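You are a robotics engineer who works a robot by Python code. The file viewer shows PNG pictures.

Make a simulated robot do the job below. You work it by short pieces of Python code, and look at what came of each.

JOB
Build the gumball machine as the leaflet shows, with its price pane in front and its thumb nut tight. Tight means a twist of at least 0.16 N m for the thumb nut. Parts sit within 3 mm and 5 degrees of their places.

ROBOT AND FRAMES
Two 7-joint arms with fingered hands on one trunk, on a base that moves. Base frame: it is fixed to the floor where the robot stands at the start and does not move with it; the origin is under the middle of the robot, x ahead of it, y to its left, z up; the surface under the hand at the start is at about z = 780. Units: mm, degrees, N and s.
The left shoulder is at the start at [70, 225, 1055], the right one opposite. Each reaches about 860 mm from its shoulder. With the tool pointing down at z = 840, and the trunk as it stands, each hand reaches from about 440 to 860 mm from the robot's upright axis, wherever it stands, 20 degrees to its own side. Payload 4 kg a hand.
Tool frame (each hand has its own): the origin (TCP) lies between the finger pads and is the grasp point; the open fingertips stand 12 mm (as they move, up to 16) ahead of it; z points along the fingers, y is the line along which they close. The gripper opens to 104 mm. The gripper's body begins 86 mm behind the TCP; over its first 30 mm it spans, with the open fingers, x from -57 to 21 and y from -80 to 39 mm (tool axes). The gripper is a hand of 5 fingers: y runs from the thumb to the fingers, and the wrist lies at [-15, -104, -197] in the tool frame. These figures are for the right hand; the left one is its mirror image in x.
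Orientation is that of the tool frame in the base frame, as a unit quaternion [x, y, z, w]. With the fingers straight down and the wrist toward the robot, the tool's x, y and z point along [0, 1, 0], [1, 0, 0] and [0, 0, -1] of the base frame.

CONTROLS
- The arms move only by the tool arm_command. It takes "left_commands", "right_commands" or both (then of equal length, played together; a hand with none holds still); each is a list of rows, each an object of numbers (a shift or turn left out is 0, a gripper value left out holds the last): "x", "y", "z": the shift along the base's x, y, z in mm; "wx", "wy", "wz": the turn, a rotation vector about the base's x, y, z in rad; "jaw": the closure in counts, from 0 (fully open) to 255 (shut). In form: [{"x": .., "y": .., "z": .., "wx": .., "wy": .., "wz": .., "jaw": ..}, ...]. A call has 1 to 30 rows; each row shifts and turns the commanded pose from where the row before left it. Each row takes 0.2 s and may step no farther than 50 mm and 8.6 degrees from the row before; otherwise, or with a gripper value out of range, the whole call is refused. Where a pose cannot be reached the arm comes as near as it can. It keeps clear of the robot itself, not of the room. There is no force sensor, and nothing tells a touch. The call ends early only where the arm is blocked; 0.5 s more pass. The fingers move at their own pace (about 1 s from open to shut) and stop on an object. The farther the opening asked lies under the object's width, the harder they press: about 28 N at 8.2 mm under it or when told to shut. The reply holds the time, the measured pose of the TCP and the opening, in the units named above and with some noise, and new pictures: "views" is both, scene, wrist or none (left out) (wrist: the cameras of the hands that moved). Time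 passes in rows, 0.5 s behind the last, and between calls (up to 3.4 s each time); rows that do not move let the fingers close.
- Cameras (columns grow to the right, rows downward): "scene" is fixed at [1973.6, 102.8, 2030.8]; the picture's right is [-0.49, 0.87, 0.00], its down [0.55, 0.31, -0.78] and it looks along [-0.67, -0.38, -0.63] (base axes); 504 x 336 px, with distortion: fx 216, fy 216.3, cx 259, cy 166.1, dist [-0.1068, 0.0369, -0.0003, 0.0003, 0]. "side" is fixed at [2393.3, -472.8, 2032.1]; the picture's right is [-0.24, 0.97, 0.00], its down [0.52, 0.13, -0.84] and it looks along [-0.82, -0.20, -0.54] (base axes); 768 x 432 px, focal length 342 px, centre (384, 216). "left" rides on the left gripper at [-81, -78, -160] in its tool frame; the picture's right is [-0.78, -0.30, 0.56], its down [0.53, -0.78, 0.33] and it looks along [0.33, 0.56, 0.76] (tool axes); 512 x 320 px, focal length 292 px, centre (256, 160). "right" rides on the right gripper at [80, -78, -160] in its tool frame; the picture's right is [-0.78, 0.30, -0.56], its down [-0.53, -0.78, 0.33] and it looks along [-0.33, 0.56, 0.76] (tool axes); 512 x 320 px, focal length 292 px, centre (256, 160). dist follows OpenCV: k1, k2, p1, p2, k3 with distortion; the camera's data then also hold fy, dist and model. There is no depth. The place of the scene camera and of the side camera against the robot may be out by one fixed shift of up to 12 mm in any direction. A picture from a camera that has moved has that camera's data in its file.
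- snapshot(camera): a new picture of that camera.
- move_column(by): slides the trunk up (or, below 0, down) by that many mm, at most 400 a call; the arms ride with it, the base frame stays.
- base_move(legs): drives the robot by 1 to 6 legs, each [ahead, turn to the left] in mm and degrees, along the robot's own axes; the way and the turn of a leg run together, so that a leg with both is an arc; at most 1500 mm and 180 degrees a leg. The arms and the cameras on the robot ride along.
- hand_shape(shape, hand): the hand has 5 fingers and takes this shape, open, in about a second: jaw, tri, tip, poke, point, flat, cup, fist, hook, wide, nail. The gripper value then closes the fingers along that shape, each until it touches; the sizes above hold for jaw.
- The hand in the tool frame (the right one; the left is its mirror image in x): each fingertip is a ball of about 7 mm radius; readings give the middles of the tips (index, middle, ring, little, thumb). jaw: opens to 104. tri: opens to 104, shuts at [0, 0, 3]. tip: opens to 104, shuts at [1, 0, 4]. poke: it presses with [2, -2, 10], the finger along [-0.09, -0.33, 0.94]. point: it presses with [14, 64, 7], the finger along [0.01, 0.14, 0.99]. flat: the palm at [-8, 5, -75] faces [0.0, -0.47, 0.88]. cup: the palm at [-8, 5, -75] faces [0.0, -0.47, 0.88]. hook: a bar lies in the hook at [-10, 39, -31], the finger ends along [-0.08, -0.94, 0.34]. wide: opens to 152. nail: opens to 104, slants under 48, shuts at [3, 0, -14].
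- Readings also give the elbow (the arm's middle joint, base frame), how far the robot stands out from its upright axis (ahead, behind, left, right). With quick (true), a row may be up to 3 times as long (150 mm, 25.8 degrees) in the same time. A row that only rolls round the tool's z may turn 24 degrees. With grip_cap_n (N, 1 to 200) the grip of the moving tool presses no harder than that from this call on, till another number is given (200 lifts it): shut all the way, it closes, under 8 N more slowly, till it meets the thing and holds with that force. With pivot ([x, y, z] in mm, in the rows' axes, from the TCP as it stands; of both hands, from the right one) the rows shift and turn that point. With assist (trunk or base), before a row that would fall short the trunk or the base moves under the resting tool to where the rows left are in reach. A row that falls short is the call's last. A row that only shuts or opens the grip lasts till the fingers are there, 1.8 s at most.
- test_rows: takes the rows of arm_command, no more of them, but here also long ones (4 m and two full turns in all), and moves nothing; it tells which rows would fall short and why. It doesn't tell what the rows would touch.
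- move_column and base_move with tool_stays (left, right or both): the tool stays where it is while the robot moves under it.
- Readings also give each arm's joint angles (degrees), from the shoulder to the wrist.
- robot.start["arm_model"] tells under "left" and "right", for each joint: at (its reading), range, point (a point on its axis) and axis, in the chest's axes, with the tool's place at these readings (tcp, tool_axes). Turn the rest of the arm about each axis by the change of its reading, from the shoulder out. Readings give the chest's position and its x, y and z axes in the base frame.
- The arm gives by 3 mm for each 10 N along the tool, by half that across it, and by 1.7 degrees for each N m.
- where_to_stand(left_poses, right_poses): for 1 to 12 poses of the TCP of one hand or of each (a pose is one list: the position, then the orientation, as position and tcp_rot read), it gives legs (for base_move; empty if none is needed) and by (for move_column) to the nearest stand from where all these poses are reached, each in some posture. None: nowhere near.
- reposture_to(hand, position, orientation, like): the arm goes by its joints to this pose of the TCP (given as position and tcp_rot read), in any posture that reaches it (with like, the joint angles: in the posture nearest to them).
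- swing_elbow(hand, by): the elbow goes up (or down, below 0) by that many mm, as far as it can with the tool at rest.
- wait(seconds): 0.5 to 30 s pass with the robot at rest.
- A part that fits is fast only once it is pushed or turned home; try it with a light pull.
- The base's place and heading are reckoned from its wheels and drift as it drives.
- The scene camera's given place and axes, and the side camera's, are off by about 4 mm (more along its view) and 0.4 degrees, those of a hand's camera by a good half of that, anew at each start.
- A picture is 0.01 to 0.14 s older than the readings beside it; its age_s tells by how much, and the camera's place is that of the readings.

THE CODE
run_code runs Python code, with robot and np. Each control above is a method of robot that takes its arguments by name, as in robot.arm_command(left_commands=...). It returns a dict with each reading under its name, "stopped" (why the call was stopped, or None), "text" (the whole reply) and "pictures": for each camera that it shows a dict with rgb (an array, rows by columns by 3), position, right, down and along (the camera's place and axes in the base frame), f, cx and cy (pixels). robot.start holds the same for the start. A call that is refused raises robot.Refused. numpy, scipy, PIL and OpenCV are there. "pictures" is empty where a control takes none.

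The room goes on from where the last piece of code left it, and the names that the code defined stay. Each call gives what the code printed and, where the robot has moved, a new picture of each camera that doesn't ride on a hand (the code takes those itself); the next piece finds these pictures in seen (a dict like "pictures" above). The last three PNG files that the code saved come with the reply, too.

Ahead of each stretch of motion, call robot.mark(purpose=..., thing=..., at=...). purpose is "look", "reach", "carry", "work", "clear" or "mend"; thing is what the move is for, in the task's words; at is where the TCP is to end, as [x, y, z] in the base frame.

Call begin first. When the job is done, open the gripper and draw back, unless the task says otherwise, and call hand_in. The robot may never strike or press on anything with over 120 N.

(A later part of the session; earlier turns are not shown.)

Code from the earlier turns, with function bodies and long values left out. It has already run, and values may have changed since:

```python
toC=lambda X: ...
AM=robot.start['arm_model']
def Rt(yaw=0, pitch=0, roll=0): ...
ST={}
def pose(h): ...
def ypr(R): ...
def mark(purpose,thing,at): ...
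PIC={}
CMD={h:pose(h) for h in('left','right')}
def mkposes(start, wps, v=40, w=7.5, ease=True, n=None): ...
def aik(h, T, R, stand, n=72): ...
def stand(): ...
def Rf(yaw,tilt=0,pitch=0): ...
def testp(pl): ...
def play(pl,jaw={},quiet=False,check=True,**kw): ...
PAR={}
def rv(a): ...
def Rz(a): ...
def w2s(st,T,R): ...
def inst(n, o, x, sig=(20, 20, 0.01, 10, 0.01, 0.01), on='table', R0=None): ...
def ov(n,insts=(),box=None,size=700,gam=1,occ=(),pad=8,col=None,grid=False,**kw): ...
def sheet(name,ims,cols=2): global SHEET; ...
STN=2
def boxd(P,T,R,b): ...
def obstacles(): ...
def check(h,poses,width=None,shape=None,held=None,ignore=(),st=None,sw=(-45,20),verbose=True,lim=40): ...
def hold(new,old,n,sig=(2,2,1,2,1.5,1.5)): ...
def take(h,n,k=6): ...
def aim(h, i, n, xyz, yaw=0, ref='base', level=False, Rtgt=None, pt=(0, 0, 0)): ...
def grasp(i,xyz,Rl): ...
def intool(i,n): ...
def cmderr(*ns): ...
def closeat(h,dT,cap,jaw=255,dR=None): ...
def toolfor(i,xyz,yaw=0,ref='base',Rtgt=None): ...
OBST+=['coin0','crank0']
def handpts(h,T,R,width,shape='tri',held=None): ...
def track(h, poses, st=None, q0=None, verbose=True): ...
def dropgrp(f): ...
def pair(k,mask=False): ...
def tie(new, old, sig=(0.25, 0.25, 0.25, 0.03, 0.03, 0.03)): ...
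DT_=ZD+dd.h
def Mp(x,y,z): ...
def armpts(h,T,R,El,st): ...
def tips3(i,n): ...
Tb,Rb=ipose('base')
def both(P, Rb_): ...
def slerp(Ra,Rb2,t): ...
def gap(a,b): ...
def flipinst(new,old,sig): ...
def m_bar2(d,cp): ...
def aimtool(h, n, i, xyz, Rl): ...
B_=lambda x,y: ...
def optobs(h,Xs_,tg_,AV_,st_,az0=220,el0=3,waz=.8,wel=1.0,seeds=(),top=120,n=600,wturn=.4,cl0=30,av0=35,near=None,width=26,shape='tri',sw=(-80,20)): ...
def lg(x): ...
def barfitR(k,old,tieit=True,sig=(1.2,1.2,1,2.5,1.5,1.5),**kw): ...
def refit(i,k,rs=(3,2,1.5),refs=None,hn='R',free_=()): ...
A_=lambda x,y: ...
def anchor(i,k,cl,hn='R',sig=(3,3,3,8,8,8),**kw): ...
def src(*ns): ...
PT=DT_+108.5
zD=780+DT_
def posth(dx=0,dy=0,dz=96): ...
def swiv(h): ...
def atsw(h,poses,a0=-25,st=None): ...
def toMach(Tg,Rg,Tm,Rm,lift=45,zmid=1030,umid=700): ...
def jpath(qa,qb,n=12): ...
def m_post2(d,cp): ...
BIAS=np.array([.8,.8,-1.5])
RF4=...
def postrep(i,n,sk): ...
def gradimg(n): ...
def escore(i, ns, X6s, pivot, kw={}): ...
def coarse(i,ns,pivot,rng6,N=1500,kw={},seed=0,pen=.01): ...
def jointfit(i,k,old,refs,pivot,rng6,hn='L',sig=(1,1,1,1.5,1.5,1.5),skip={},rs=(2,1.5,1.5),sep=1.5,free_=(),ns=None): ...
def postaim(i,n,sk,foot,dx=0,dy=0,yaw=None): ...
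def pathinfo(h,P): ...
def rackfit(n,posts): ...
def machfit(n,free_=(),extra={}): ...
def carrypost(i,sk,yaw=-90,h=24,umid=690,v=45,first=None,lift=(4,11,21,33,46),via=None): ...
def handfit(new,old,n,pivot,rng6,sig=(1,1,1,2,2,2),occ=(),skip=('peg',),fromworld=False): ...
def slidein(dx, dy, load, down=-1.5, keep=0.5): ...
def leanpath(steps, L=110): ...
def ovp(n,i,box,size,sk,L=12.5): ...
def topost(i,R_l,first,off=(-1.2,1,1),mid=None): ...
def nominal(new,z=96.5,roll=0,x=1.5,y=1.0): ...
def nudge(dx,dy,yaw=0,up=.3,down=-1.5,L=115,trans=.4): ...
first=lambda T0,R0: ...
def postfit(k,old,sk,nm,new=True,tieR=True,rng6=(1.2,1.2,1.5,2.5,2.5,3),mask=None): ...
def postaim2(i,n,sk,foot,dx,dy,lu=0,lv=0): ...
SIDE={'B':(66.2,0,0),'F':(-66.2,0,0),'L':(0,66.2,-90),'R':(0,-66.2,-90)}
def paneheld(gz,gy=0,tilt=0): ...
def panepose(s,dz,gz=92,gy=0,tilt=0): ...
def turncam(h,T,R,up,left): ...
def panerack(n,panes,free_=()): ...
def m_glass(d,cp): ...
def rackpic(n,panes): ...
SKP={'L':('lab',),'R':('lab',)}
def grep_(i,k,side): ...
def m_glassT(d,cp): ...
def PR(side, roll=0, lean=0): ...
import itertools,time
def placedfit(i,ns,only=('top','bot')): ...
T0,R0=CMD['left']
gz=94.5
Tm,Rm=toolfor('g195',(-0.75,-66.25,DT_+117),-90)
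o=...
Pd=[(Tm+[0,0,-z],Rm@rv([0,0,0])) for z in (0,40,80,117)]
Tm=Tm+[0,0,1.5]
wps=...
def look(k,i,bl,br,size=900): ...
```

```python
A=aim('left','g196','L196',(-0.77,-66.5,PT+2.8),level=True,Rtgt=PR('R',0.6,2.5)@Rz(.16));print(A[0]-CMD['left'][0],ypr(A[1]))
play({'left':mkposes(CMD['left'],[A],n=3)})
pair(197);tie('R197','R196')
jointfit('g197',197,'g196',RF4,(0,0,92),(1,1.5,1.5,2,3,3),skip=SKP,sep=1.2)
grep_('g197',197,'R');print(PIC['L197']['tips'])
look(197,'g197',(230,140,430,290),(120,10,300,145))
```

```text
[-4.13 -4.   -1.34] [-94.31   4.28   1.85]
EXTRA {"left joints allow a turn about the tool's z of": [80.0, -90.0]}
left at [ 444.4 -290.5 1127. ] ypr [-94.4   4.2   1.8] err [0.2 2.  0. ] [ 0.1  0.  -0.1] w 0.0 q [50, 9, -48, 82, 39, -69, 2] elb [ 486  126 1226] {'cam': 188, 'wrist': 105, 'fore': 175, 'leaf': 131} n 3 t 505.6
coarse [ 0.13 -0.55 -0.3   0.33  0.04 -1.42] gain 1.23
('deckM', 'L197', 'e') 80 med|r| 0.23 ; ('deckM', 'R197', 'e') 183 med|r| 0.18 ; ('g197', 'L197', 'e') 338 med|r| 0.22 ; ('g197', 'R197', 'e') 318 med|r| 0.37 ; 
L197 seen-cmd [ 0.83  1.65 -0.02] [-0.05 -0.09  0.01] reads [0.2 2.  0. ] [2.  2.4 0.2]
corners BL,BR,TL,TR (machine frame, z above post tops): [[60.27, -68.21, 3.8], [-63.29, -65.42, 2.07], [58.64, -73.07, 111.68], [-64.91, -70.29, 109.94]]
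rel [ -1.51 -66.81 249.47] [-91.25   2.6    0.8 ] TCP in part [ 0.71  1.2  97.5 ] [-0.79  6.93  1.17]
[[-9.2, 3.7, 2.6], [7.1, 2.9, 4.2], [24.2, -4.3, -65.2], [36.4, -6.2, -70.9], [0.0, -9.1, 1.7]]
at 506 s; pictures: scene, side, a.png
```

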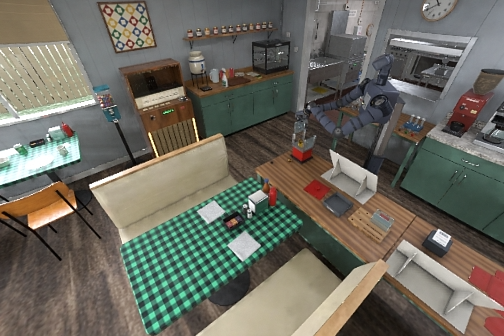

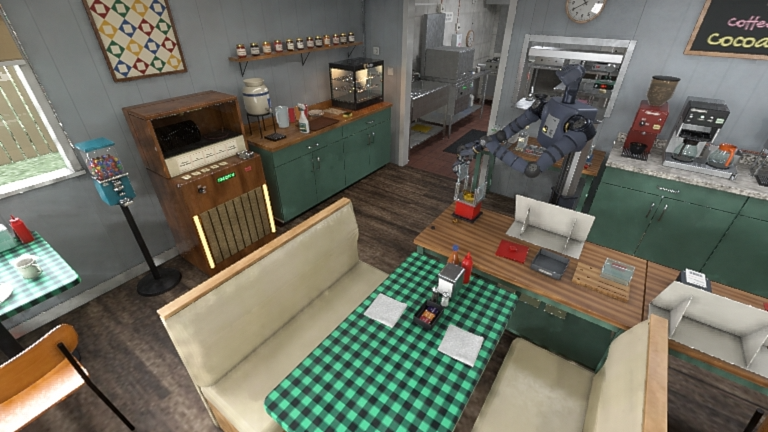

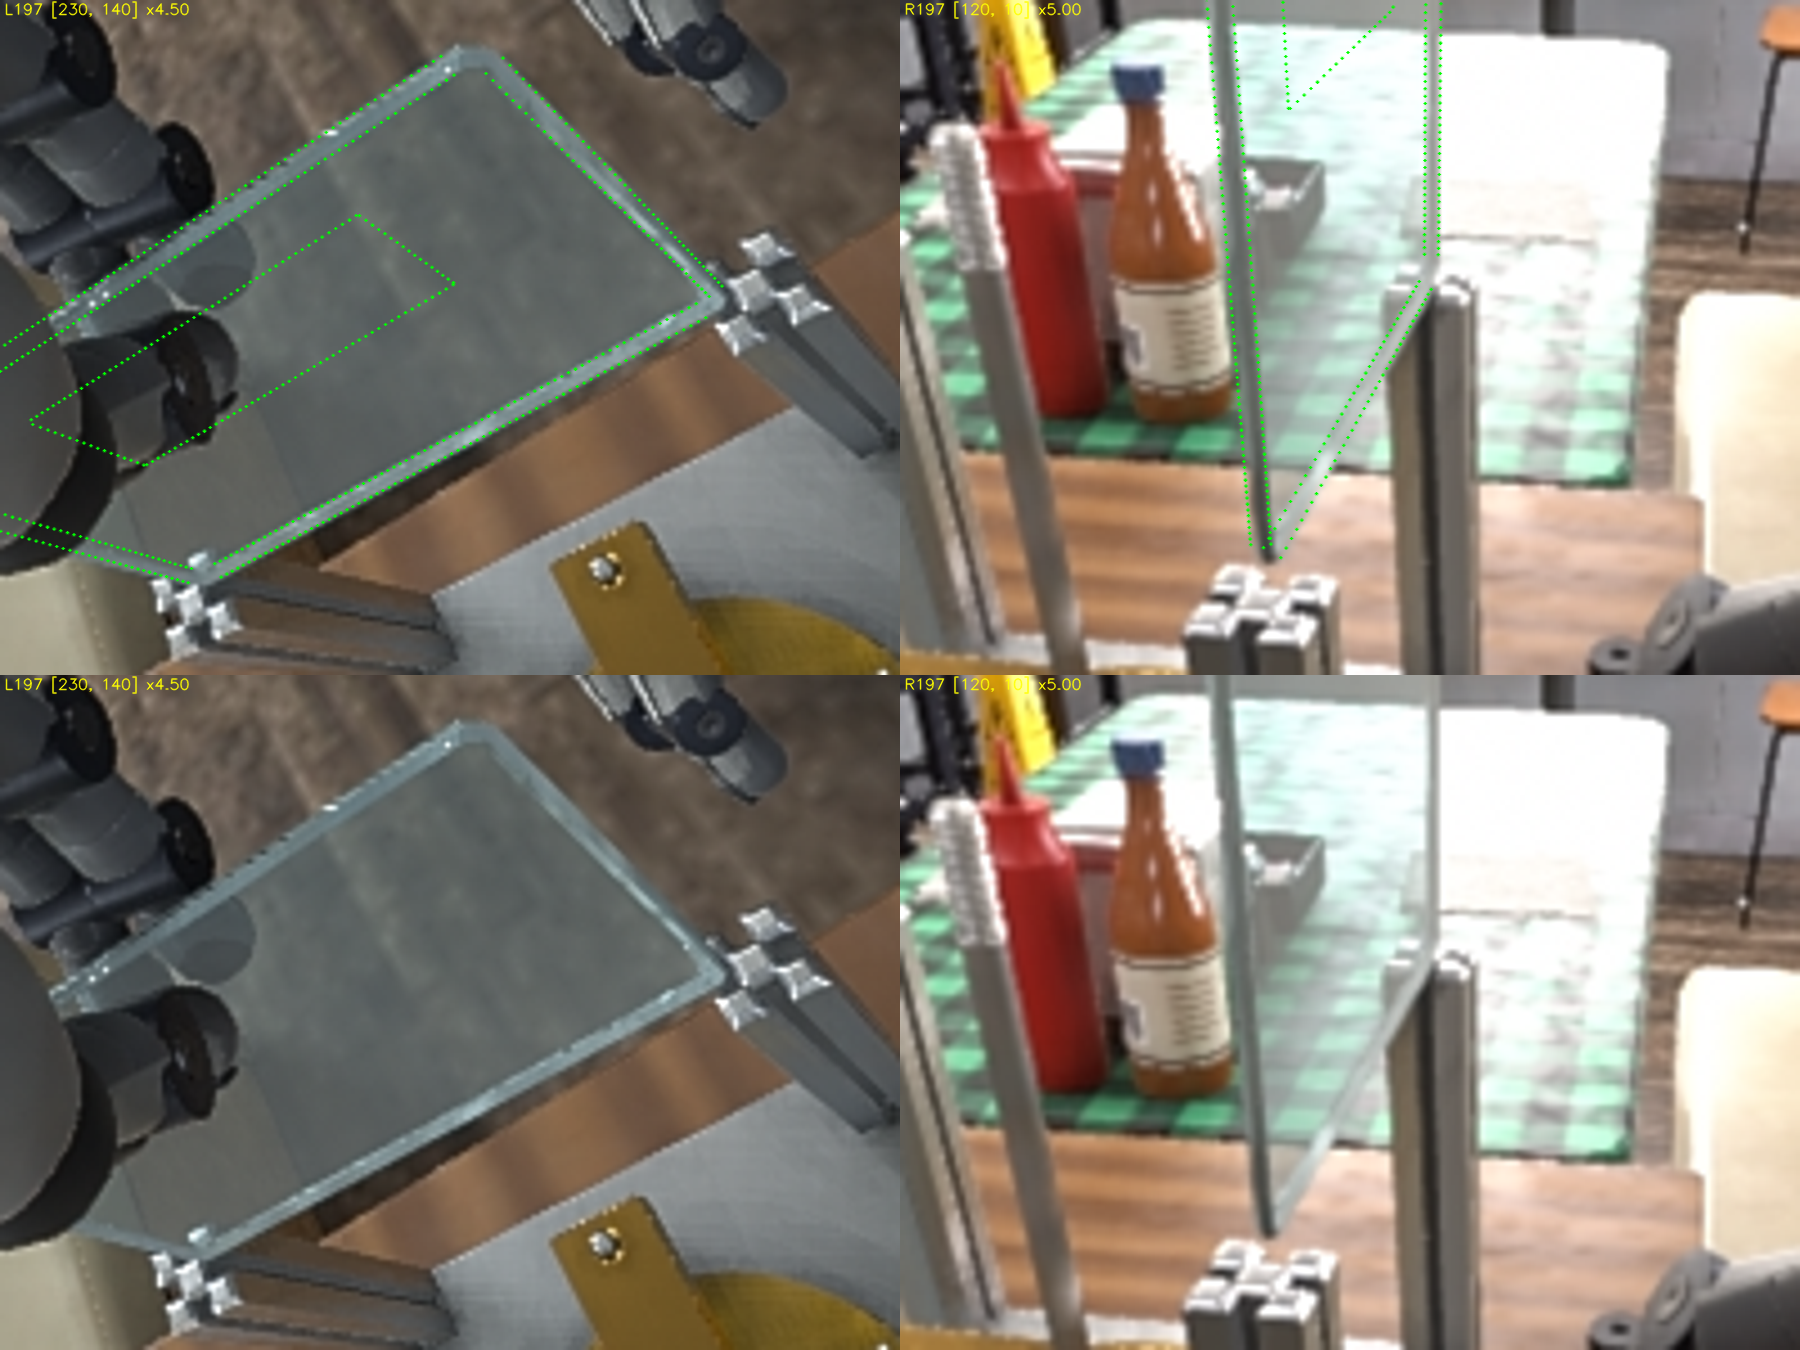

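```python
A=aim('left','g197','L197',(-0.77,-66.6,PT+2.0),level=True,Rtgt=PR('R',0.6,2.2)@Rz(0))
B=aim('left','g197','L197',(-0.77,-66.6,PT-4.5),level=True,Rtgt=PR('R',0.6,2.2)@Rz(0))
print(A[0]-CMD['left'][0],ypr(A[1]))
play({'left':[A,A]+mkposes(A,[B],n=2,ease=False)})
pair(198);tie('R198','R197')
jointfit('g198',198,'g197',RF4,(0,0,92),(1,1.5,3,3,3,2.5),skip=SKP,sep=1.2)
grep_('g198',198,'R');print(PIC['L198']['tips'])
look(198,'g198',(230,140,430,290),(120,10,300,145))
```

```text
[ 1.27  0.83 -0.88] [-93.02   4.69   1.65]
EXTRA {"left joints allow a turn about the tool's z of": [80.0, -80.0]}
left at [ 446.7 -288.7 1119.5] ypr [-93.    4.8   1.5] err [ 1.2  2.9 -0.1] [-0.1  0.1 -0. ] w 1.3 q [48, 9, -48, 83, 38, -68, 4] elb [ 483  128 1219] {'cam': 180, 'wrist': 97, 'fore': 168, 'leaf': 124} n 4 t 506.9
coarse [ 0.    1.   -0.4   0.75 -0.22  0.93] gain 1.13
('deckM', 'L198', 'e') 82 med|r| 0.29 ; ('deckM', 'R198', 'e') 181 med|r| 0.21 ; ('g198', 'L198', 'e') 334 med|r| 0.20 ; ('g198', 'R198', 'e') 314 med|r| 0.31 ; 
L198 seen-cmd [ 1.18  1.85 -0.44] [-0.04 -0.08 -0.02] reads [ 1.2  2.9 -0.1] [ 1.6  3.4 -0.8]
corners BL,BR,TL,TR (machine frame, z above post tops): [[63.33, -65.57, -2.89], [-60.22, -67.38, -5.64], [60.98, -68.9, 105.03], [-62.57, -70.7, 102.28]]
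rel [  1.56 -66.48 242.27] [-89.12   1.74   1.27] TCP in part [ 1.4   0.33 96.88] [-1.61  6.51  0.51]
[[-9.2, 3.7, 2.6], [9.3, 3.2, 3.5], [24.2, -4.3, -65.2], [36.4, -6.2, -70.9], [0.2, -9.6, 1.9]]
at 507 s; pictures: scene, side, a.png
```

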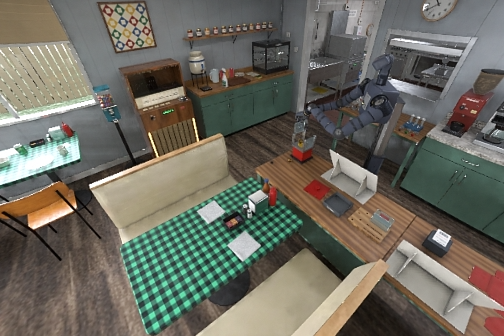

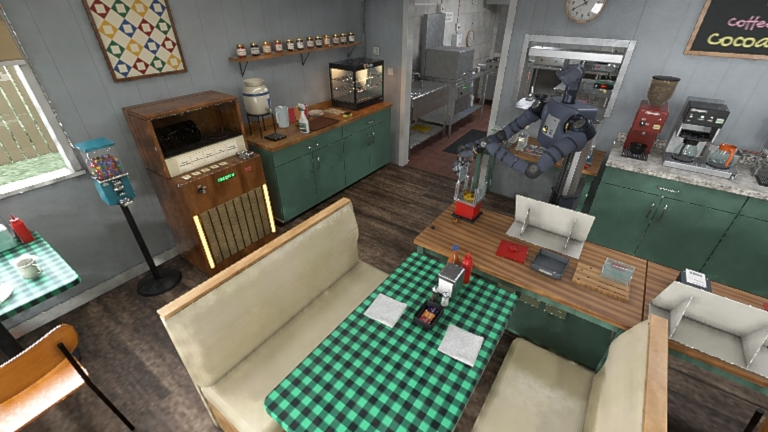

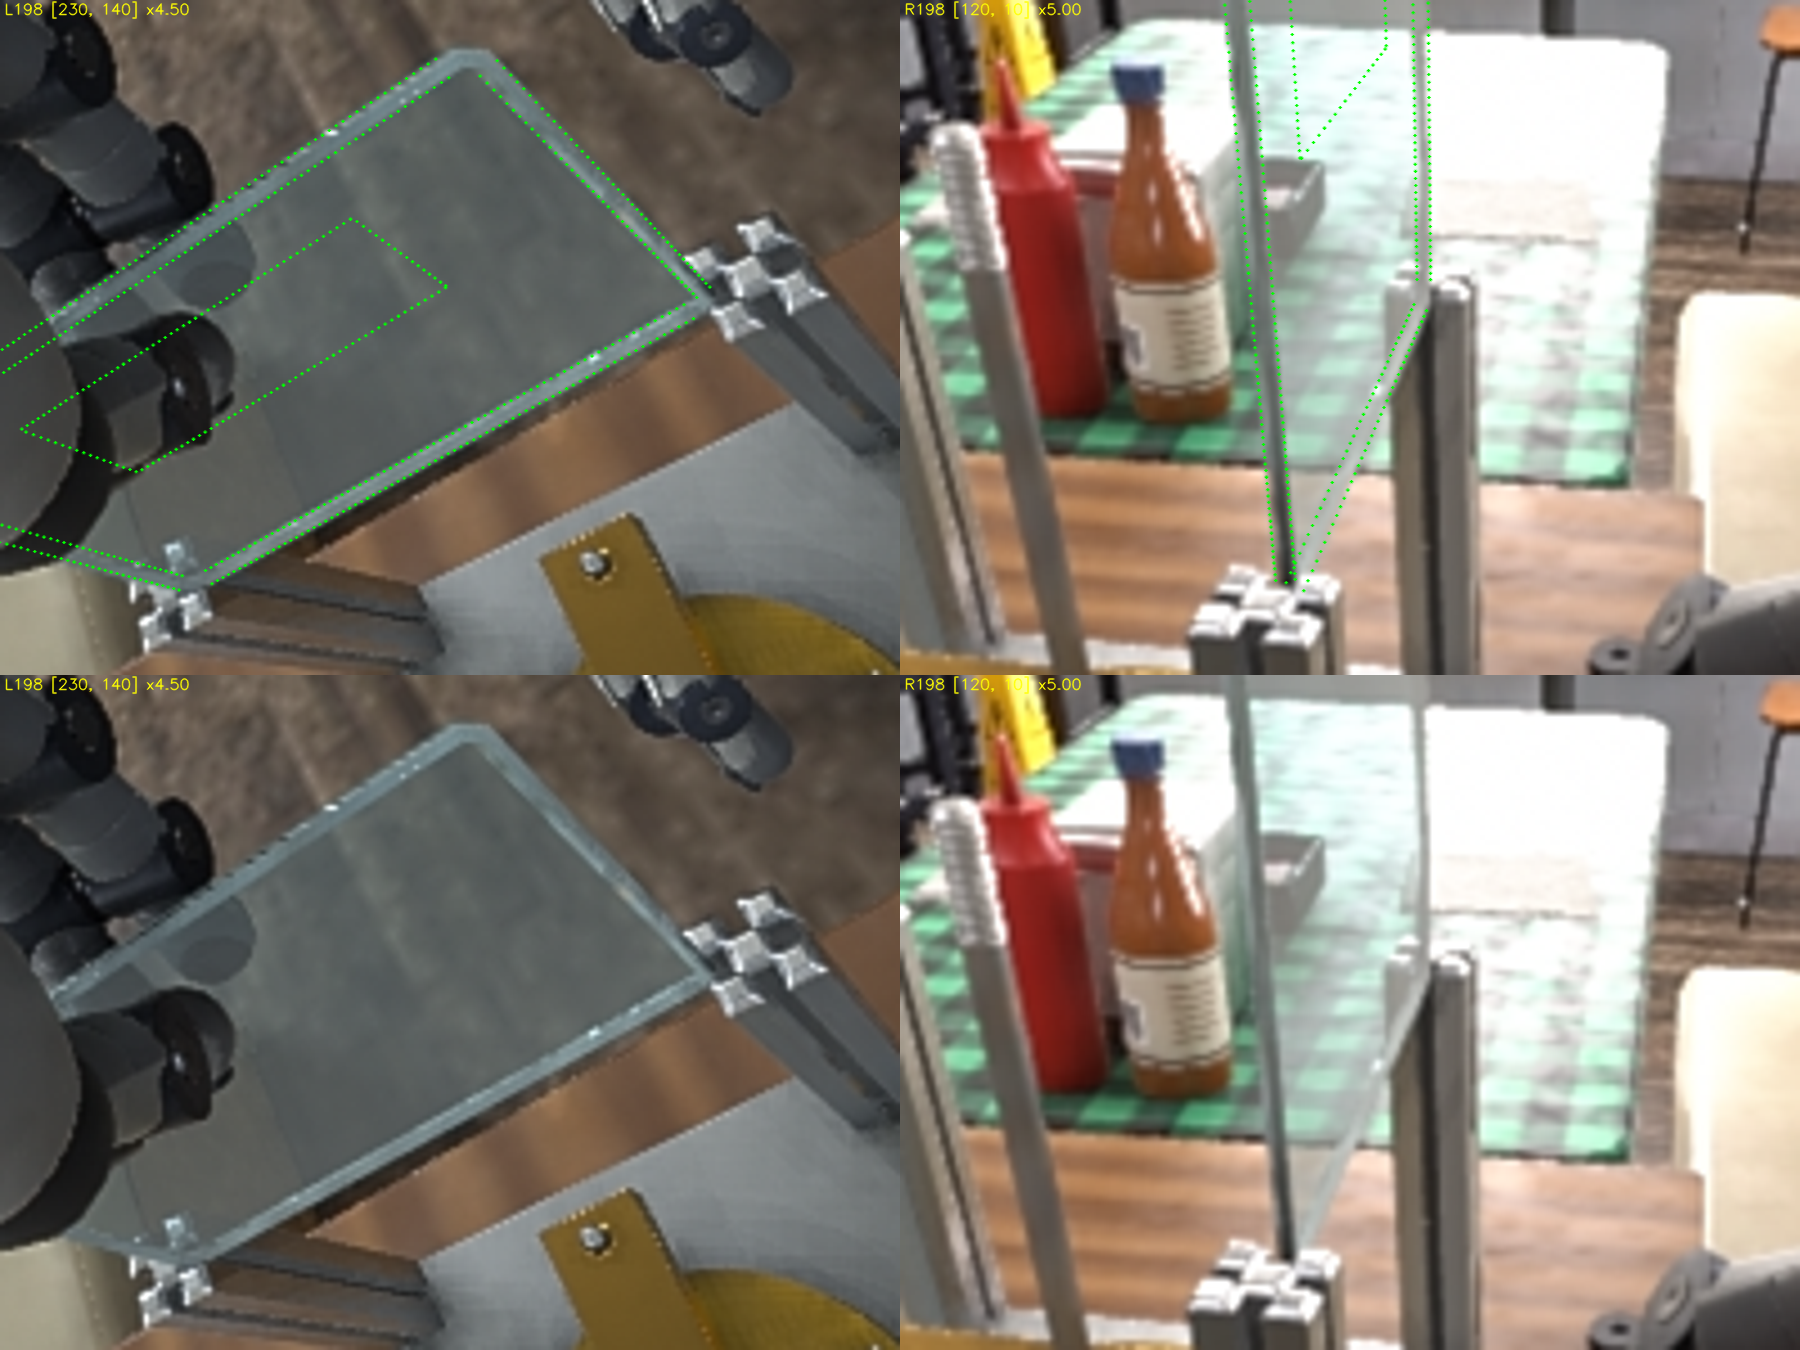

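```python
A=aim('left','g198','L198',(-0.4,-66.5,PT-15),level=True,Rtgt=PR('R',0,0.8)@Rz(0.3))
B=aim('left','g198','L198',(-0.4,-66.4,DT_+1.5),level=True,Rtgt=PR('R',0,0)@Rz(0.3))
y_,p_,r_=ypr(B[1]);print(ypr(A[1]),ypr(B[1]))
A=(A[0],Rt(y_,4.0,r_));B=(B[0]+[0,0.3,0],Rt(y_,0,r_));M=((A[0]+B[0])/2,Rt(y_,0.5,r_))
print(A[0]-CMD['left'][0],B[0])
P=mkposes(CMD['left'],[A],n=2,ease=False)+mkposes(A,[M,B],v=15)
check('left',P,width=22,shape='tri');pathinfo('left',P)
play({'left':P})
pair(199);tie('R199','R198')
machfit('L199');machfit('R199');cmderr('L199')
inst('GR','glass',[-0.5,-66.4,DT_+1,-90,0,0],(.3,.5,3,.4,.5,.5),on='base')
print(intool('GR','L199'))
look(199,'GR',(200,100,480,310),(100,20,380,230))
```

```text
[-93.45   5.67   0.4 ] [-93.45   6.47   0.42]
[  0.19   1.61 -10.6 ] [ 445.74 -288.25 1017.06]
Traceback (most recent call last):
  File "code407", line 8, in <module>
    check('left',P,width=22,shape='tri');pathinfo('left',P)
    ~~~~~^^^^^^^^^^^^^^^^^^^^^^^^^^^^^^^
  File "code19", line 25, in stand
    def stand(): c=toC(ST['chest position']);return (c[0],c[1],ST['robot x, y, heading'][2]+22,c[2])
                   ~~~^^^^^^^^^^^^^^^^^^^^^^
  File "code5", line 5, in <lambda>
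    toC=lambda X:np.asarray(X,float)@M
                 ~~~~~~~~~~~~~~~~~~~^~
ValueError: setting an array element with a sequence. The requested array has an inhomogeneous shape after 2 dimensions. The detected shape was (2, 3) + inhomogeneous part.
at 507 s; pictures: none, as the robot has not moved
```

```python
M=Rz(-22)
print(pose('left')[0],CMD['left'][0],toC(ST['left_elbow']))
import types,dis
def gl(code):
    s={i.argval for i in dis.get_instructions(code) if i.opname in('LOAD_GLOBAL','LOAD_NAME')}
    for c in code.co_consts:
        if isinstance(c,types.CodeType): s|=gl(c)
    return s
USED={}
for k_,v_ in list(globals().items()):
    if isinstance(v_,types.FunctionType) and v_.__globals__ is globals():
        for g_ in gl(v_.__code__):
            if g_ in globals() and not isinstance(globals()[g_],(types.FunctionType,types.ModuleType,type)): USED.setdefault(g_,[]).append(k_)
print({k_:v_[:3] for k_,v_ in USED.items()})
```

```text
[ 446.67 -288.7  1119.5 ] [ 445.49 -291.62 1119.61] [ 482.93  127.71 1219.1 ]
{'M': ['toC', 'toB', 'pose'], 'AM': ['fk', 'ik', 'axes0'], 'RD': ['Rt', 'ypr'], 'CAM': ['vcam', 'addpic', 'cam'], 'DT': ['free', 'f'], 'LD': ['leafpts', 'leafrect', 'obstacles'], 'LO': ['leafpts', 'leafrect', 'obstacles'], 'ST': ['upd', 'pose', 'show'], 'robot': ['mark', 'snap', 'test'], 'PIC': ['snap', 'addpic', 'toolof'], 'CMD': ['test', 'play', 'go'], 'RT0': ['aik'], 'RODTOP': ['armclear'], 'ROD': ['armclear'], 'PAR': ['par', 's2w', 'w2s'], 'OBJ': ['obj', 'dims', 'geom'], 'INST': ['inst', 'ipose', 'ideps'], 'GRP': ['mkgrp', 'edges', 'solve'], 'COV': ['solve', 'rep'], 'LAST': ['ov', 'sheet', 'drawspr'], 'SHEETS': ['sheet', 'px'], 'STN': ['take', 'check', 'newstand'], 'LN': ['obstacles'], 'OBST': ['obstacles', 'fitpic', 'partjoint'], 'EXTRA': ['obstacles'],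 'Z': ['elbows'], 'OO': ['quality', 'qual2', 'worst'], 'SK': ['fitpic', 'gripfit', 'carrypost'], 'polyB': ['mkmask'], 'b': ['g'], 'RF': ['coinfit', 'crankfit'], 'db': ['coinfit'], 'wx': ['coinfit'], 'RT': ['holeview', 'barfit', 'barfitR'], 'X': ['cropuv'], 's1': ['fx'], 'Rb': ['Mp', 'optobs', 'panepose'], 'Tb': ['Mp'], 'S_': ['obscost'], 'Xs': ['obscost'], 'bs': ['obscost'], 'tg': ['obscost'], 'st_': ['obscost'], 'AV': ['obscost'], 'RF3': ['barfit', 'barfitR', 'refit'], 'Rin_': ['both'], 'Tin': ['both'], 'FL': ['both', 'flipinst'], 'Q': ['hcost'], 'o_': ['hcost'], 'st': ['hcost'], 'MK_R': ['barfitR'], 'SIDE': ['PR', 'panepose', 'grep_'], 'DT_': ['carrypost', 'postrep', 'postaim'], 'VIA': ['carrypost'], 'RF4': ['postfit', 'machfit'], 'zD': ['postfit', 'ovp', 'panepose'], 'BIAS': ['topost'], 'PT': ['grep_', 'placedfit']}
at 507 s; pictures: none, as the robot has not moved
```

```python
Mid=((A[0]+B[0])/2,Rt(y_,0.5,r_))
P=mkposes(CMD['left'],[A],n=2,ease=False)+mkposes(A,[Mid,B],v=15)
check('left',P,width=22,shape='tri');pathinfo('left',P)
play({'left':P})
pair(199);tie('R199','R198')
machfit('L199');machfit('R199');cmderr('L199')
inst('GR','glass',[-0.5,-66.4,DT_+1,-90,0,0],(.3,.5,3,.4,.5,.5),on='base')
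print(intool('GR','L199'))
look(199,'GR',(200,100,480,310),(100,20,380,230))
```

```text
check 10 {'hand-base': (9, 9, 13), 'hand-PBR': (25, 9, 23)}
end q [ 43.   5. -49.  69.  36. -59.  -4.] min margin 28 max q2 9 elb [ 455.  125. 1197.] leaf 98 n 10
EXTRA {"left joints allow a turn about the tool's z of": [60.0, -70.0]}
left at [ 445.8 -287.2 1018.5] ypr [-93.7  -0.    0.7] err [0.1 1.1 1.4] [ 0.  -0.3 -0.2] w 1.3 q [44, 6, -51, 69, 37, -59, -2] elb [ 461  127 1201] {'cam': 91, 'wrist': 8, 'fore': 76, 'leaf': 107} n 10 t 509.3
L199 seen-cmd [0.26 0.18 2.26] [ 0.1  -0.4  -0.22] reads [0.1 1.1 1.4] [-0.6  0.6 -0.6]
(array([  2.78,  -0.44, 100.15]), array([-1.51, -0.13,  0.81]))
at 509 s; pictures: scene, side, a.png
```

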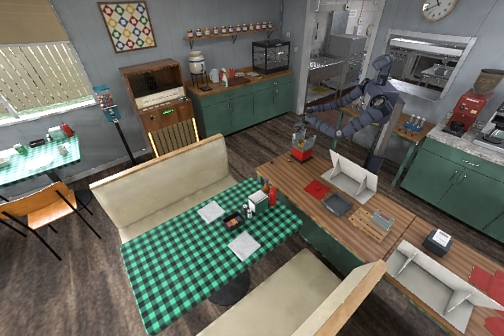

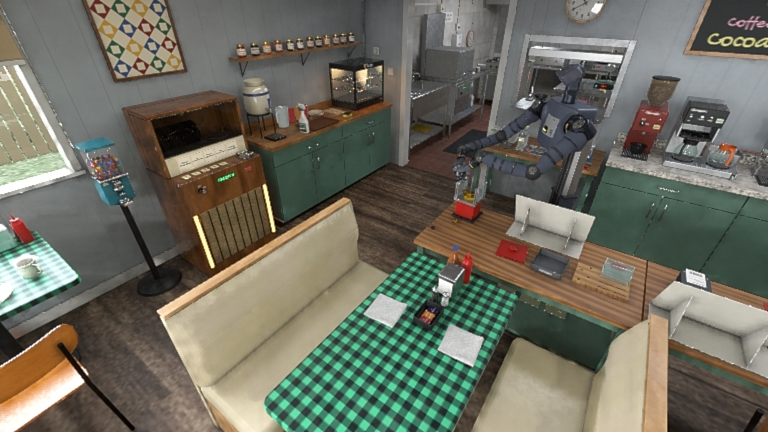

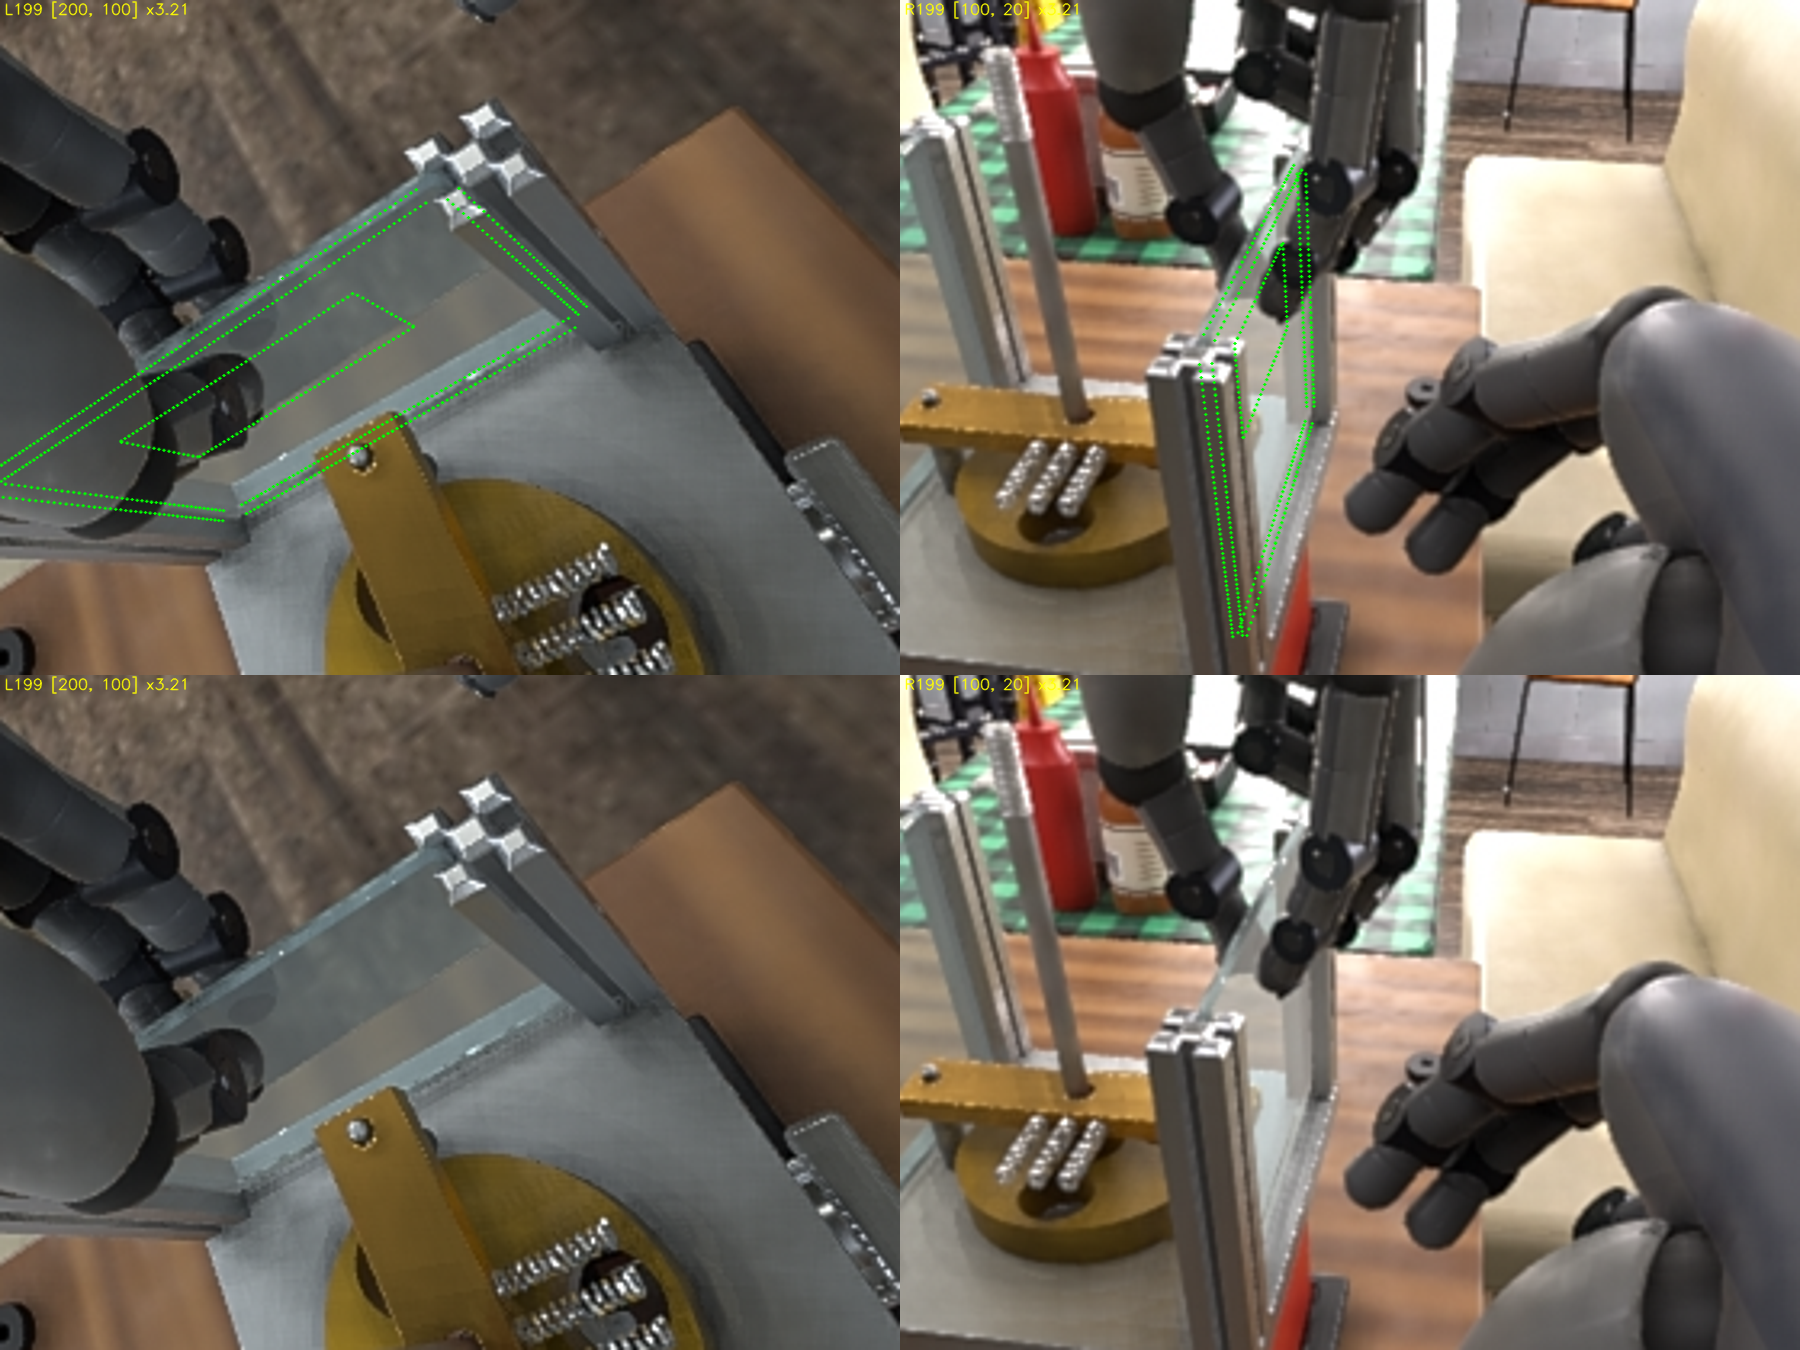

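```python
def bestq(T,R,qref):
    r,D=aik('left',T,R,stand(),180);Q_,mg,El=r;dist=np.linalg.norm(Q_-qref,axis=1);ok=dist<110
    if not ok.any(): return None
    i=np.where(ok)[0][mg[ok].argmax()];return Q_[i].round().astype(int).tolist(),int(mg[i]),El[i].round().astype(int).tolist()
qref=np.array([45,10,-50,70,60,-70,40])
for side in 'BF':
  for tilt in (0,-10,-20,-30):
    for pit in (0,6):
      x,y,yw=SIDE[side];out=[]
      for dz in (118,0):
        T,R=w2s(STN,Mp(x,y,zD+95+dz),Rb@Rf(yw,tilt,pit));out.append(bestq(T,R,qref))
      print(side,tilt,pit,*out)
print(AM['left'] if isinstance(AM,dict) and 'left' in AM else '')
```

```text
B 0 0 ([89, 10, -106, 79, 59, -91, 120], 23, [532, 71, 1416]) ([72, 7, -103, 68, 44, -86, 119], 29, [508, 70, 1323])
B 0 6 ([86, 8, -104, 80, 51, -97, 121], 18, [526, 66, 1399]) ([73, 4, -109, 68, 43, -88, 124], 27, [499, 60, 1327])
B -10 0 ([82, 16, -98, 88, 46, -92, 125], 23, [553, 103, 1379]) ([70, 13, -102, 77, 36, -82, 128], 33, [529, 99, 1313])
B -10 6 ([78, 15, -96, 89, 38, -97, 125], 17, [546, 98, 1361]) ([67, 11, -100, 77, 28, -87, 128], 27, [519, 97, 1296])
B -20 0 ([72, 22, -88, 95, 32, -91, 127], 23, [562, 137, 1333]) ([61, 18, -92, 84, 21, -80, 131], 34, [535, 139, 1274])
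B -20 6 ([30, -4, -33, 96, -25, -95, 77], 19, [380, 137, 1151]) ([32, 8, -52, 83, -15, -84, 101], 30, [431, 172, 1155])
B -30 0 ([60, 25, -77, 101, 18, -89, 127], 26, [556, 171, 1280]) ([34, 16, -58, 88, -6, -76, 114], 38, [469, 200, 1168])
B -30 6 ([28, 4, -37, 101, -20, -88, 88], 26, [405, 172, 1143]) ([33, 15, -59, 88, -14, -77, 114], 37, [458, 200, 1161])
F 0 0 ([73, -1, -88, 85, 43, -114, 124], 0, [479, 41, 1329]) ([65, -3, -98, 74, 38, -101, 128], 14, [457, 47, 1284])
F 0 6 ([68, -3, -85, 85, 31, -120, 121], -4, [461, 39, 1304]) ([59, -5, -93, 73, 25, -107, 124], 8, [437, 51, 1257])
F -10 0 ([62, 3, -79, 94, 26, -115, 123], 0, [481, 70, 1278]) ([26, -8, -51, 83, -24, -100, 94], 14, [339, 135, 1141])
F -10 6 ([40, -7, -59, 93, -15, -119, 95], -4, [390, 91, 1186]) ([31, -5, -62, 82, -20, -103, 103], 11, [368, 126, 1153])
F -20 0 ([34, -4, -54, 101, -15, -112, 98], 2, [389, 121, 1164]) ([27, 0, -59, 90, -17, -96, 107], 19, [379, 159, 1139])
F -20 6 None None
F -30 0 None None
F -30 6 None None
{'at': [81.72, 5.99, -38.78, 83.92, 33.41, -115.17, 42.24], 'range': [[-66.0, 170.0], [-23.0, 147.0], [-147.0, 147.0], [2.0, 144.0], [-164.0, 164.0], [-115.0, 115.0], [-172.0, 172.0]], 'point': [[69.8, 155.2, 0.1], [69.8, 225.2, 0.0], [167.3, 235.5, -14.1], [398.2, 247.2, -31.9], [445.1, 190.2, 37.3], [504.2, 62.0, 193.8], [537.2, 62.0, 149.9]], 'axis': [[0.0, -1.0, 0.0002], [0.1439, 0.0002, 0.9896], [-0.9842, -0.1044, 0.1431], [-0.0096, -0.7754, -0.6314], [-0.2801, 0.6082, -0.7427], [-0.5366, -0.7407, -0.4043], [-0.6014, -0.0005, 0.799]], 'slides': [False, False, False, False, False, False, False], 'tcp': [608.5, 47.1, -3.5], 'tool_axes': [[-0.0007, 1.0, 0.0], [1.0, 0.0007, -0.0006], [-0.0006, 0.0, -1.0]]}
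at 509 s; pictures: none, as the robot has not moved
```

```python
T0,R0=CMD['left'];Ts_=T0+[0,0,-2.8]
Tg,Rg=grasp('pane1',np.array([0,0,92.5])+BIAS,Rf(0,-10));Tg=Tg-np.array([2.0,1.0,-.3]);print(Tg,ypr(Rg))
up=mkposes((Ts_,R0),[(T0+[0,-1,30],R0)],n=2,ease=False)
res=[]
for (dx,dy,ya),(u1,v1,z1,yb) in itertools.product(((70,130,-70),(70,130,-55),(100,120,-55)),((650,170,1120,-40),(640,150,1130,-25),(670,180,1120,-30))):
    wps=[(T0+[8,0,78],Rt(-88,0)),(T0+[dx,dy,112],Rt(ya)),((u1,v1,z1),Rf(yb,-3)),((665,480,1030),Rf(yb/3,-7)),(Tg+[3,-15,62],Rg),(Tg+[0,0,30],Rg)]
    P=mkposes(up[-1],wps,v=48)+mkposes((Tg+[0,0,30],Rg),[(Tg,Rg)],n=2,ease=False);o=track('left',up+P,verbose=False);L=obstacles()['leaf'][0]
    res.append((round(max(x[0][1] for x in o)),round(min(x[1] for x in o)),min(int((boxd(armpts('left',*p,x[2],stand())[:,:3],*L)-50).min()) for x,p in zip(o,up+P)),len(P),dx,dy,ya,u1,v1,z1,yb,o[-1][0].round().tolist()))
for r_ in sorted(res): print(r_)
```

```text
[635.12 667.71 875.64] [ -0.1    0.25 -10.08]
(48, 12, 77, 28, 70, 130, -55, 640, 150, 1130, -25, [-35.0, 31.0, 69.0, 43.0, 88.0, -50.0, -59.0])
(48, 12, 88, 28, 100, 120, -55, 640, 150, 1130, -25, [-35.0, 31.0, 69.0, 43.0, 88.0, -50.0, -59.0])
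(51, 18, 83, 28, 70, 130, -55, 670, 180, 1120, -30, [-34.0, 31.0, 70.0, 43.0, 86.0, -50.0, -59.0])
(53, 15, 95, 28, 100, 120, -55, 670, 180, 1120, -30, [-35.0, 31.0, 69.0, 43.0, 88.0, -50.0, -59.0])
(55, 17, 84, 28, 70, 130, -55, 650, 170, 1120, -40, [-33.0, 31.0, 72.0, 43.0, 85.0, -51.0, -59.0])
(55, 17, 95, 28, 100, 120, -55, 650, 170, 1120, -40, [-33.0, 31.0, 72.0, 43.0, 85.0, -51.0, -59.0])
(57, 12, 104, 27, 70, 130, -70, 640, 150, 1130, -25, [-34.0, 31.0, 70.0, 43.0, 86.0, -50.0, -59.0])
(59, 15, 104, 27, 70, 130, -70, 670, 180, 1120, -30, [-35.0, 31.0, 69.0, 43.0, 88.0, -50.0, -59.0])
(60, 15, 104, 27, 70, 130, -70, 650, 170, 1120, -40, [-35.0, 31.0, 69.0, 43.0, 88.0, -50.0, -59.0])
at 509 s; pictures: none, as the robot has not moved
```

```python
wps=[(T0+[8,0,78],Rt(-88,0)),(T0+[85,125,112],Rt(-57)),((660,175,1120),Rf(-35,-3)),((665,480,1030),Rf(-12,-7)),(Tg+[3,-15,62],Rg),(Tg+[0,0,30],Rg)]
P=mkposes(up[-1],wps,v=48)+mkposes((Tg+[0,0,30],Rg),[(Tg,Rg)],n=2,ease=False)
pathinfo('left',up+P);check('left',up+P,width=24,shape='tri',ignore=('pane1',))
closeat('left',np.array([0,0,-2.8]),16,jaw=200)
mark('clear','plain pane',T0+[8,0,78])
play({'left':up+P[:2]},quiet=True)
mark('reach','plain pane',Tg)
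play({'left':P[2:]})
pair(200);tie('R200','R199');machfit('R200');panerack('L200',['pane1','pane0'])
print(intool('pane1','L200'));tips3('pane1','L200')
inst('GR','glass',[-0.5,-66.4,DT_,-90,0,0],(.3,.5,3,.4,.5,.5),on='base')
sheet('a.png',[ov('L200',['pane1','pane0'],box=(160,100,460,320),size=900),ov('R200',['GR'],box=(100,40,340,220),size=900)],cols=2)
```

```text
end q [-34.  31.  70.  43.  86. -50. -59.] min margin 17 max q2 55 elb [ 325.  523. 1196.] leaf 90 n 30
check 30 {'hand-base': (12, 0, 13), 'hand-PBR': (37, 0, 23), 'hand-pane0': (38, 29, 11)}
left w 24.3 [[-9.5, 18.3, 4.2], [8.6, 18.0, 3.7], [25.1, -7.1, -56.9], [36.8, -7.8, -64.4], [-0.4, -19.5, 3.1]] t 511.0 None
EXTRA {"left joints allow a turn about the tool's z of": [70.0, -80.0]}
EXTRA {"left joints allow a turn about the tool's z of": [10.0, -140.0]}
left at [638.1 668.2 876.2] ypr [-0.4  0.4 -9.8] err [2.9 0.5 0.6] [ 0.3 -0.1 -0.3] w 24.3 q [-34, 31, 69, 43, 88, -50, -59] elb [ 328  525 1198] {'cam': 808, 'wrist': 885, 'fore': 706, 'leaf': 114} n 26 t 518.0
('pane1', 'L200', 'e') 146 med|r| 0.40 ; ('pane0', 'L200', 'e') 175 med|r| 0.27 ; ('rack', 'L200', 'e') 223 med|r| 0.07 ; 
L200 seen-cmd [ 3.1   0.45 -0.86] [ 0.14 -0.3  -0.37] reads [2.9 0.5 0.6] [ 3.1  0.5 -0.6]
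(array([ 1.9 ,  0.25, 90.44]), array([-0.37,  0.3 , -9.86]))
tips in part [[20.1, -9.9, 88.0], [20.0, 8.0, 85.4], [-17.6, -0.6, 87.4]]
at 518 s; pictures: scene, side, a.png
```

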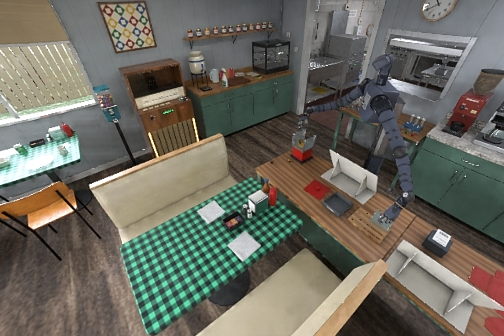

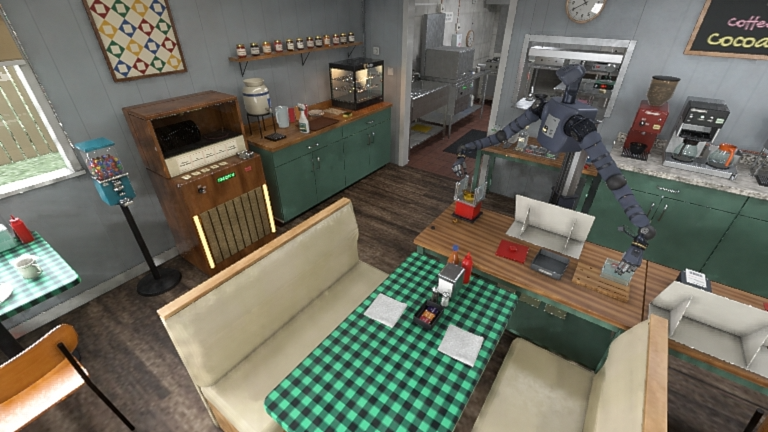

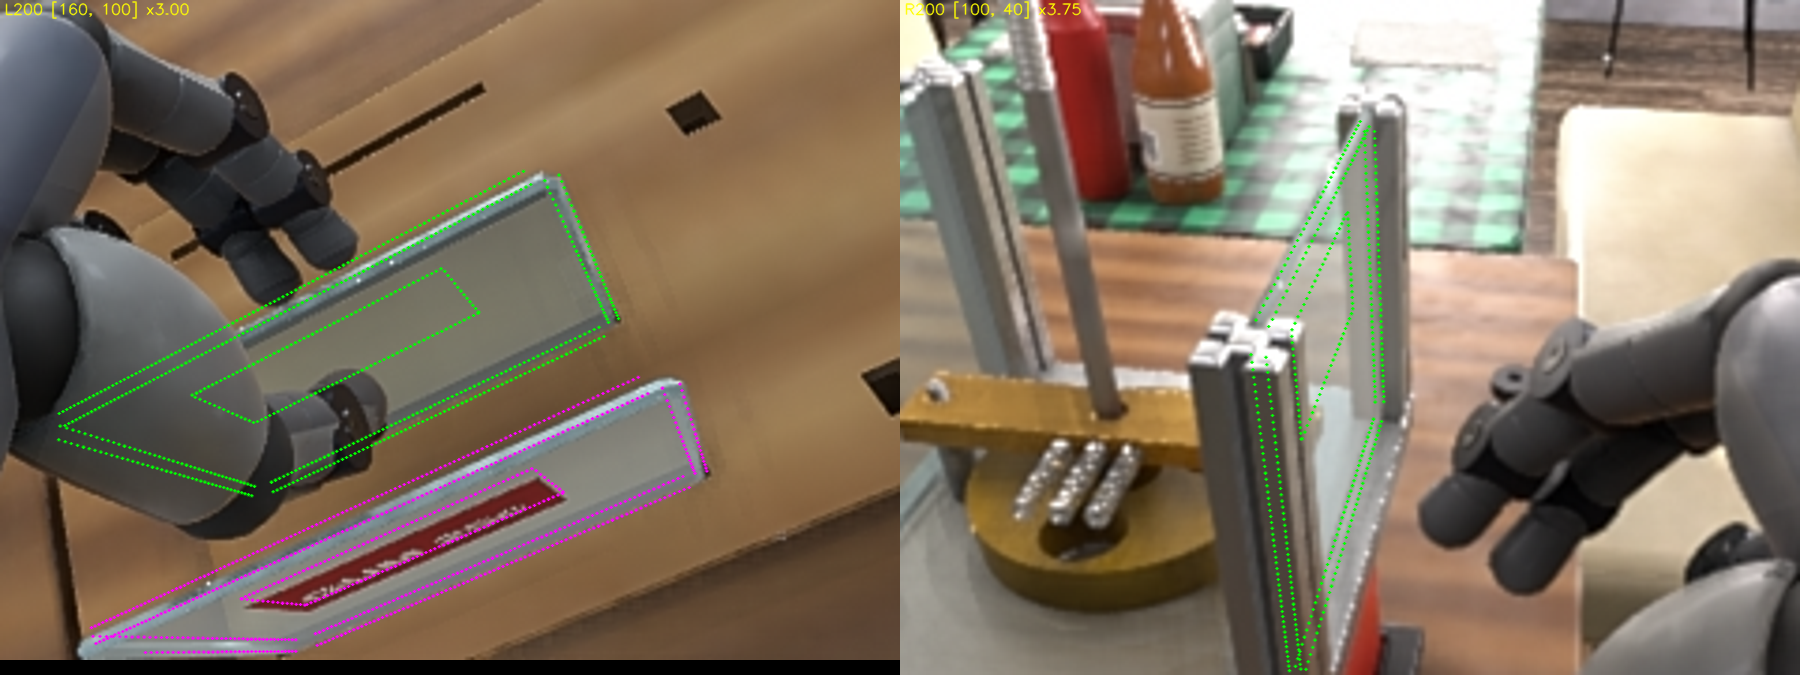

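```python
closeat('left',np.array([-0.8,0.8,0.5]),16)
take('left','L201');rackpic('L201',[]);hold('g1_0','pane1','L201',(1,1,1,2,2,2));print(intool('pane1','L201'))
OBST.remove('pane1')
T0,R0=CMD['left']
mark('carry','plain pane',panepose('B',0,94)[0])
play({'left':mkposes(CMD['left'],[(T0+[0,0,24],R0)],n=3,ease=False)})
take('left','L202');rackpic('L202',[])
handfit('g202','g1_0','L202',(0,0,90),(1.5,2,2,3,6,4),skip=('lab',))
sheet('a.png',[ov('L202',['g202'],box=(160,100,460,320),size=800),ov('L202',[],box=(160,100,460,320),size=800)],cols=2)
```

```text
left w 1.3 [[-8.2, 4.0, 4.0], [8.0, 3.3, 2.4], [25.1, -7.7, -60.9], [36.1, -6.9, -66.2], [0.2, -9.5, 2.7]] t 520.0 None
L201 seen-cmd [ 3.14  0.18 -0.54] [ 0.31 -0.04 -0.3 ] reads [3.5 0.8 0.1] [ 4.1  0.4 -0.5]
(array([ 1.14,  0.78, 91.25]), array([-0.31,  0.04, -9.69]))
EXTRA {"left joints allow a turn about the tool's z of": [20.0, -150.0]}
left at [635.2 668.9 899.6] ypr [-0.3  0.2 -9.8] err [ 0.8  0.4 -0.5] [ 0.3  0.  -0.2] w 1.0 q [-38, 29, 70, 51, 86, -51, -53] elb [ 309  533 1204] {'cam': 809, 'wrist': 885, 'fore': 717, 'leaf': 130} n 3 t 521.1
L202 seen-cmd [ 0.95 -0.06 -0.2 ] [ 0.31  0.05 -0.3 ] reads [ 0.8  0.4 -0.5] [ 1.2  0.6 -0.2]
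coarse [-1.51  0.17  0.88  0.91  5.   -1.97] gain 1.60
('g202', 'L202', 'e') 301 med|r| 0.20 ; 
TCP in part [ 3.05  0.36 90.63] [  1.38   4.85 -10.4 ]
tips in part [[7.5, -8.3, 88.5], [6.5, 7.9, 87.1], [-6.2, -0.2, 87.1]]
at 521 s; pictures: scene, side, a.png
```

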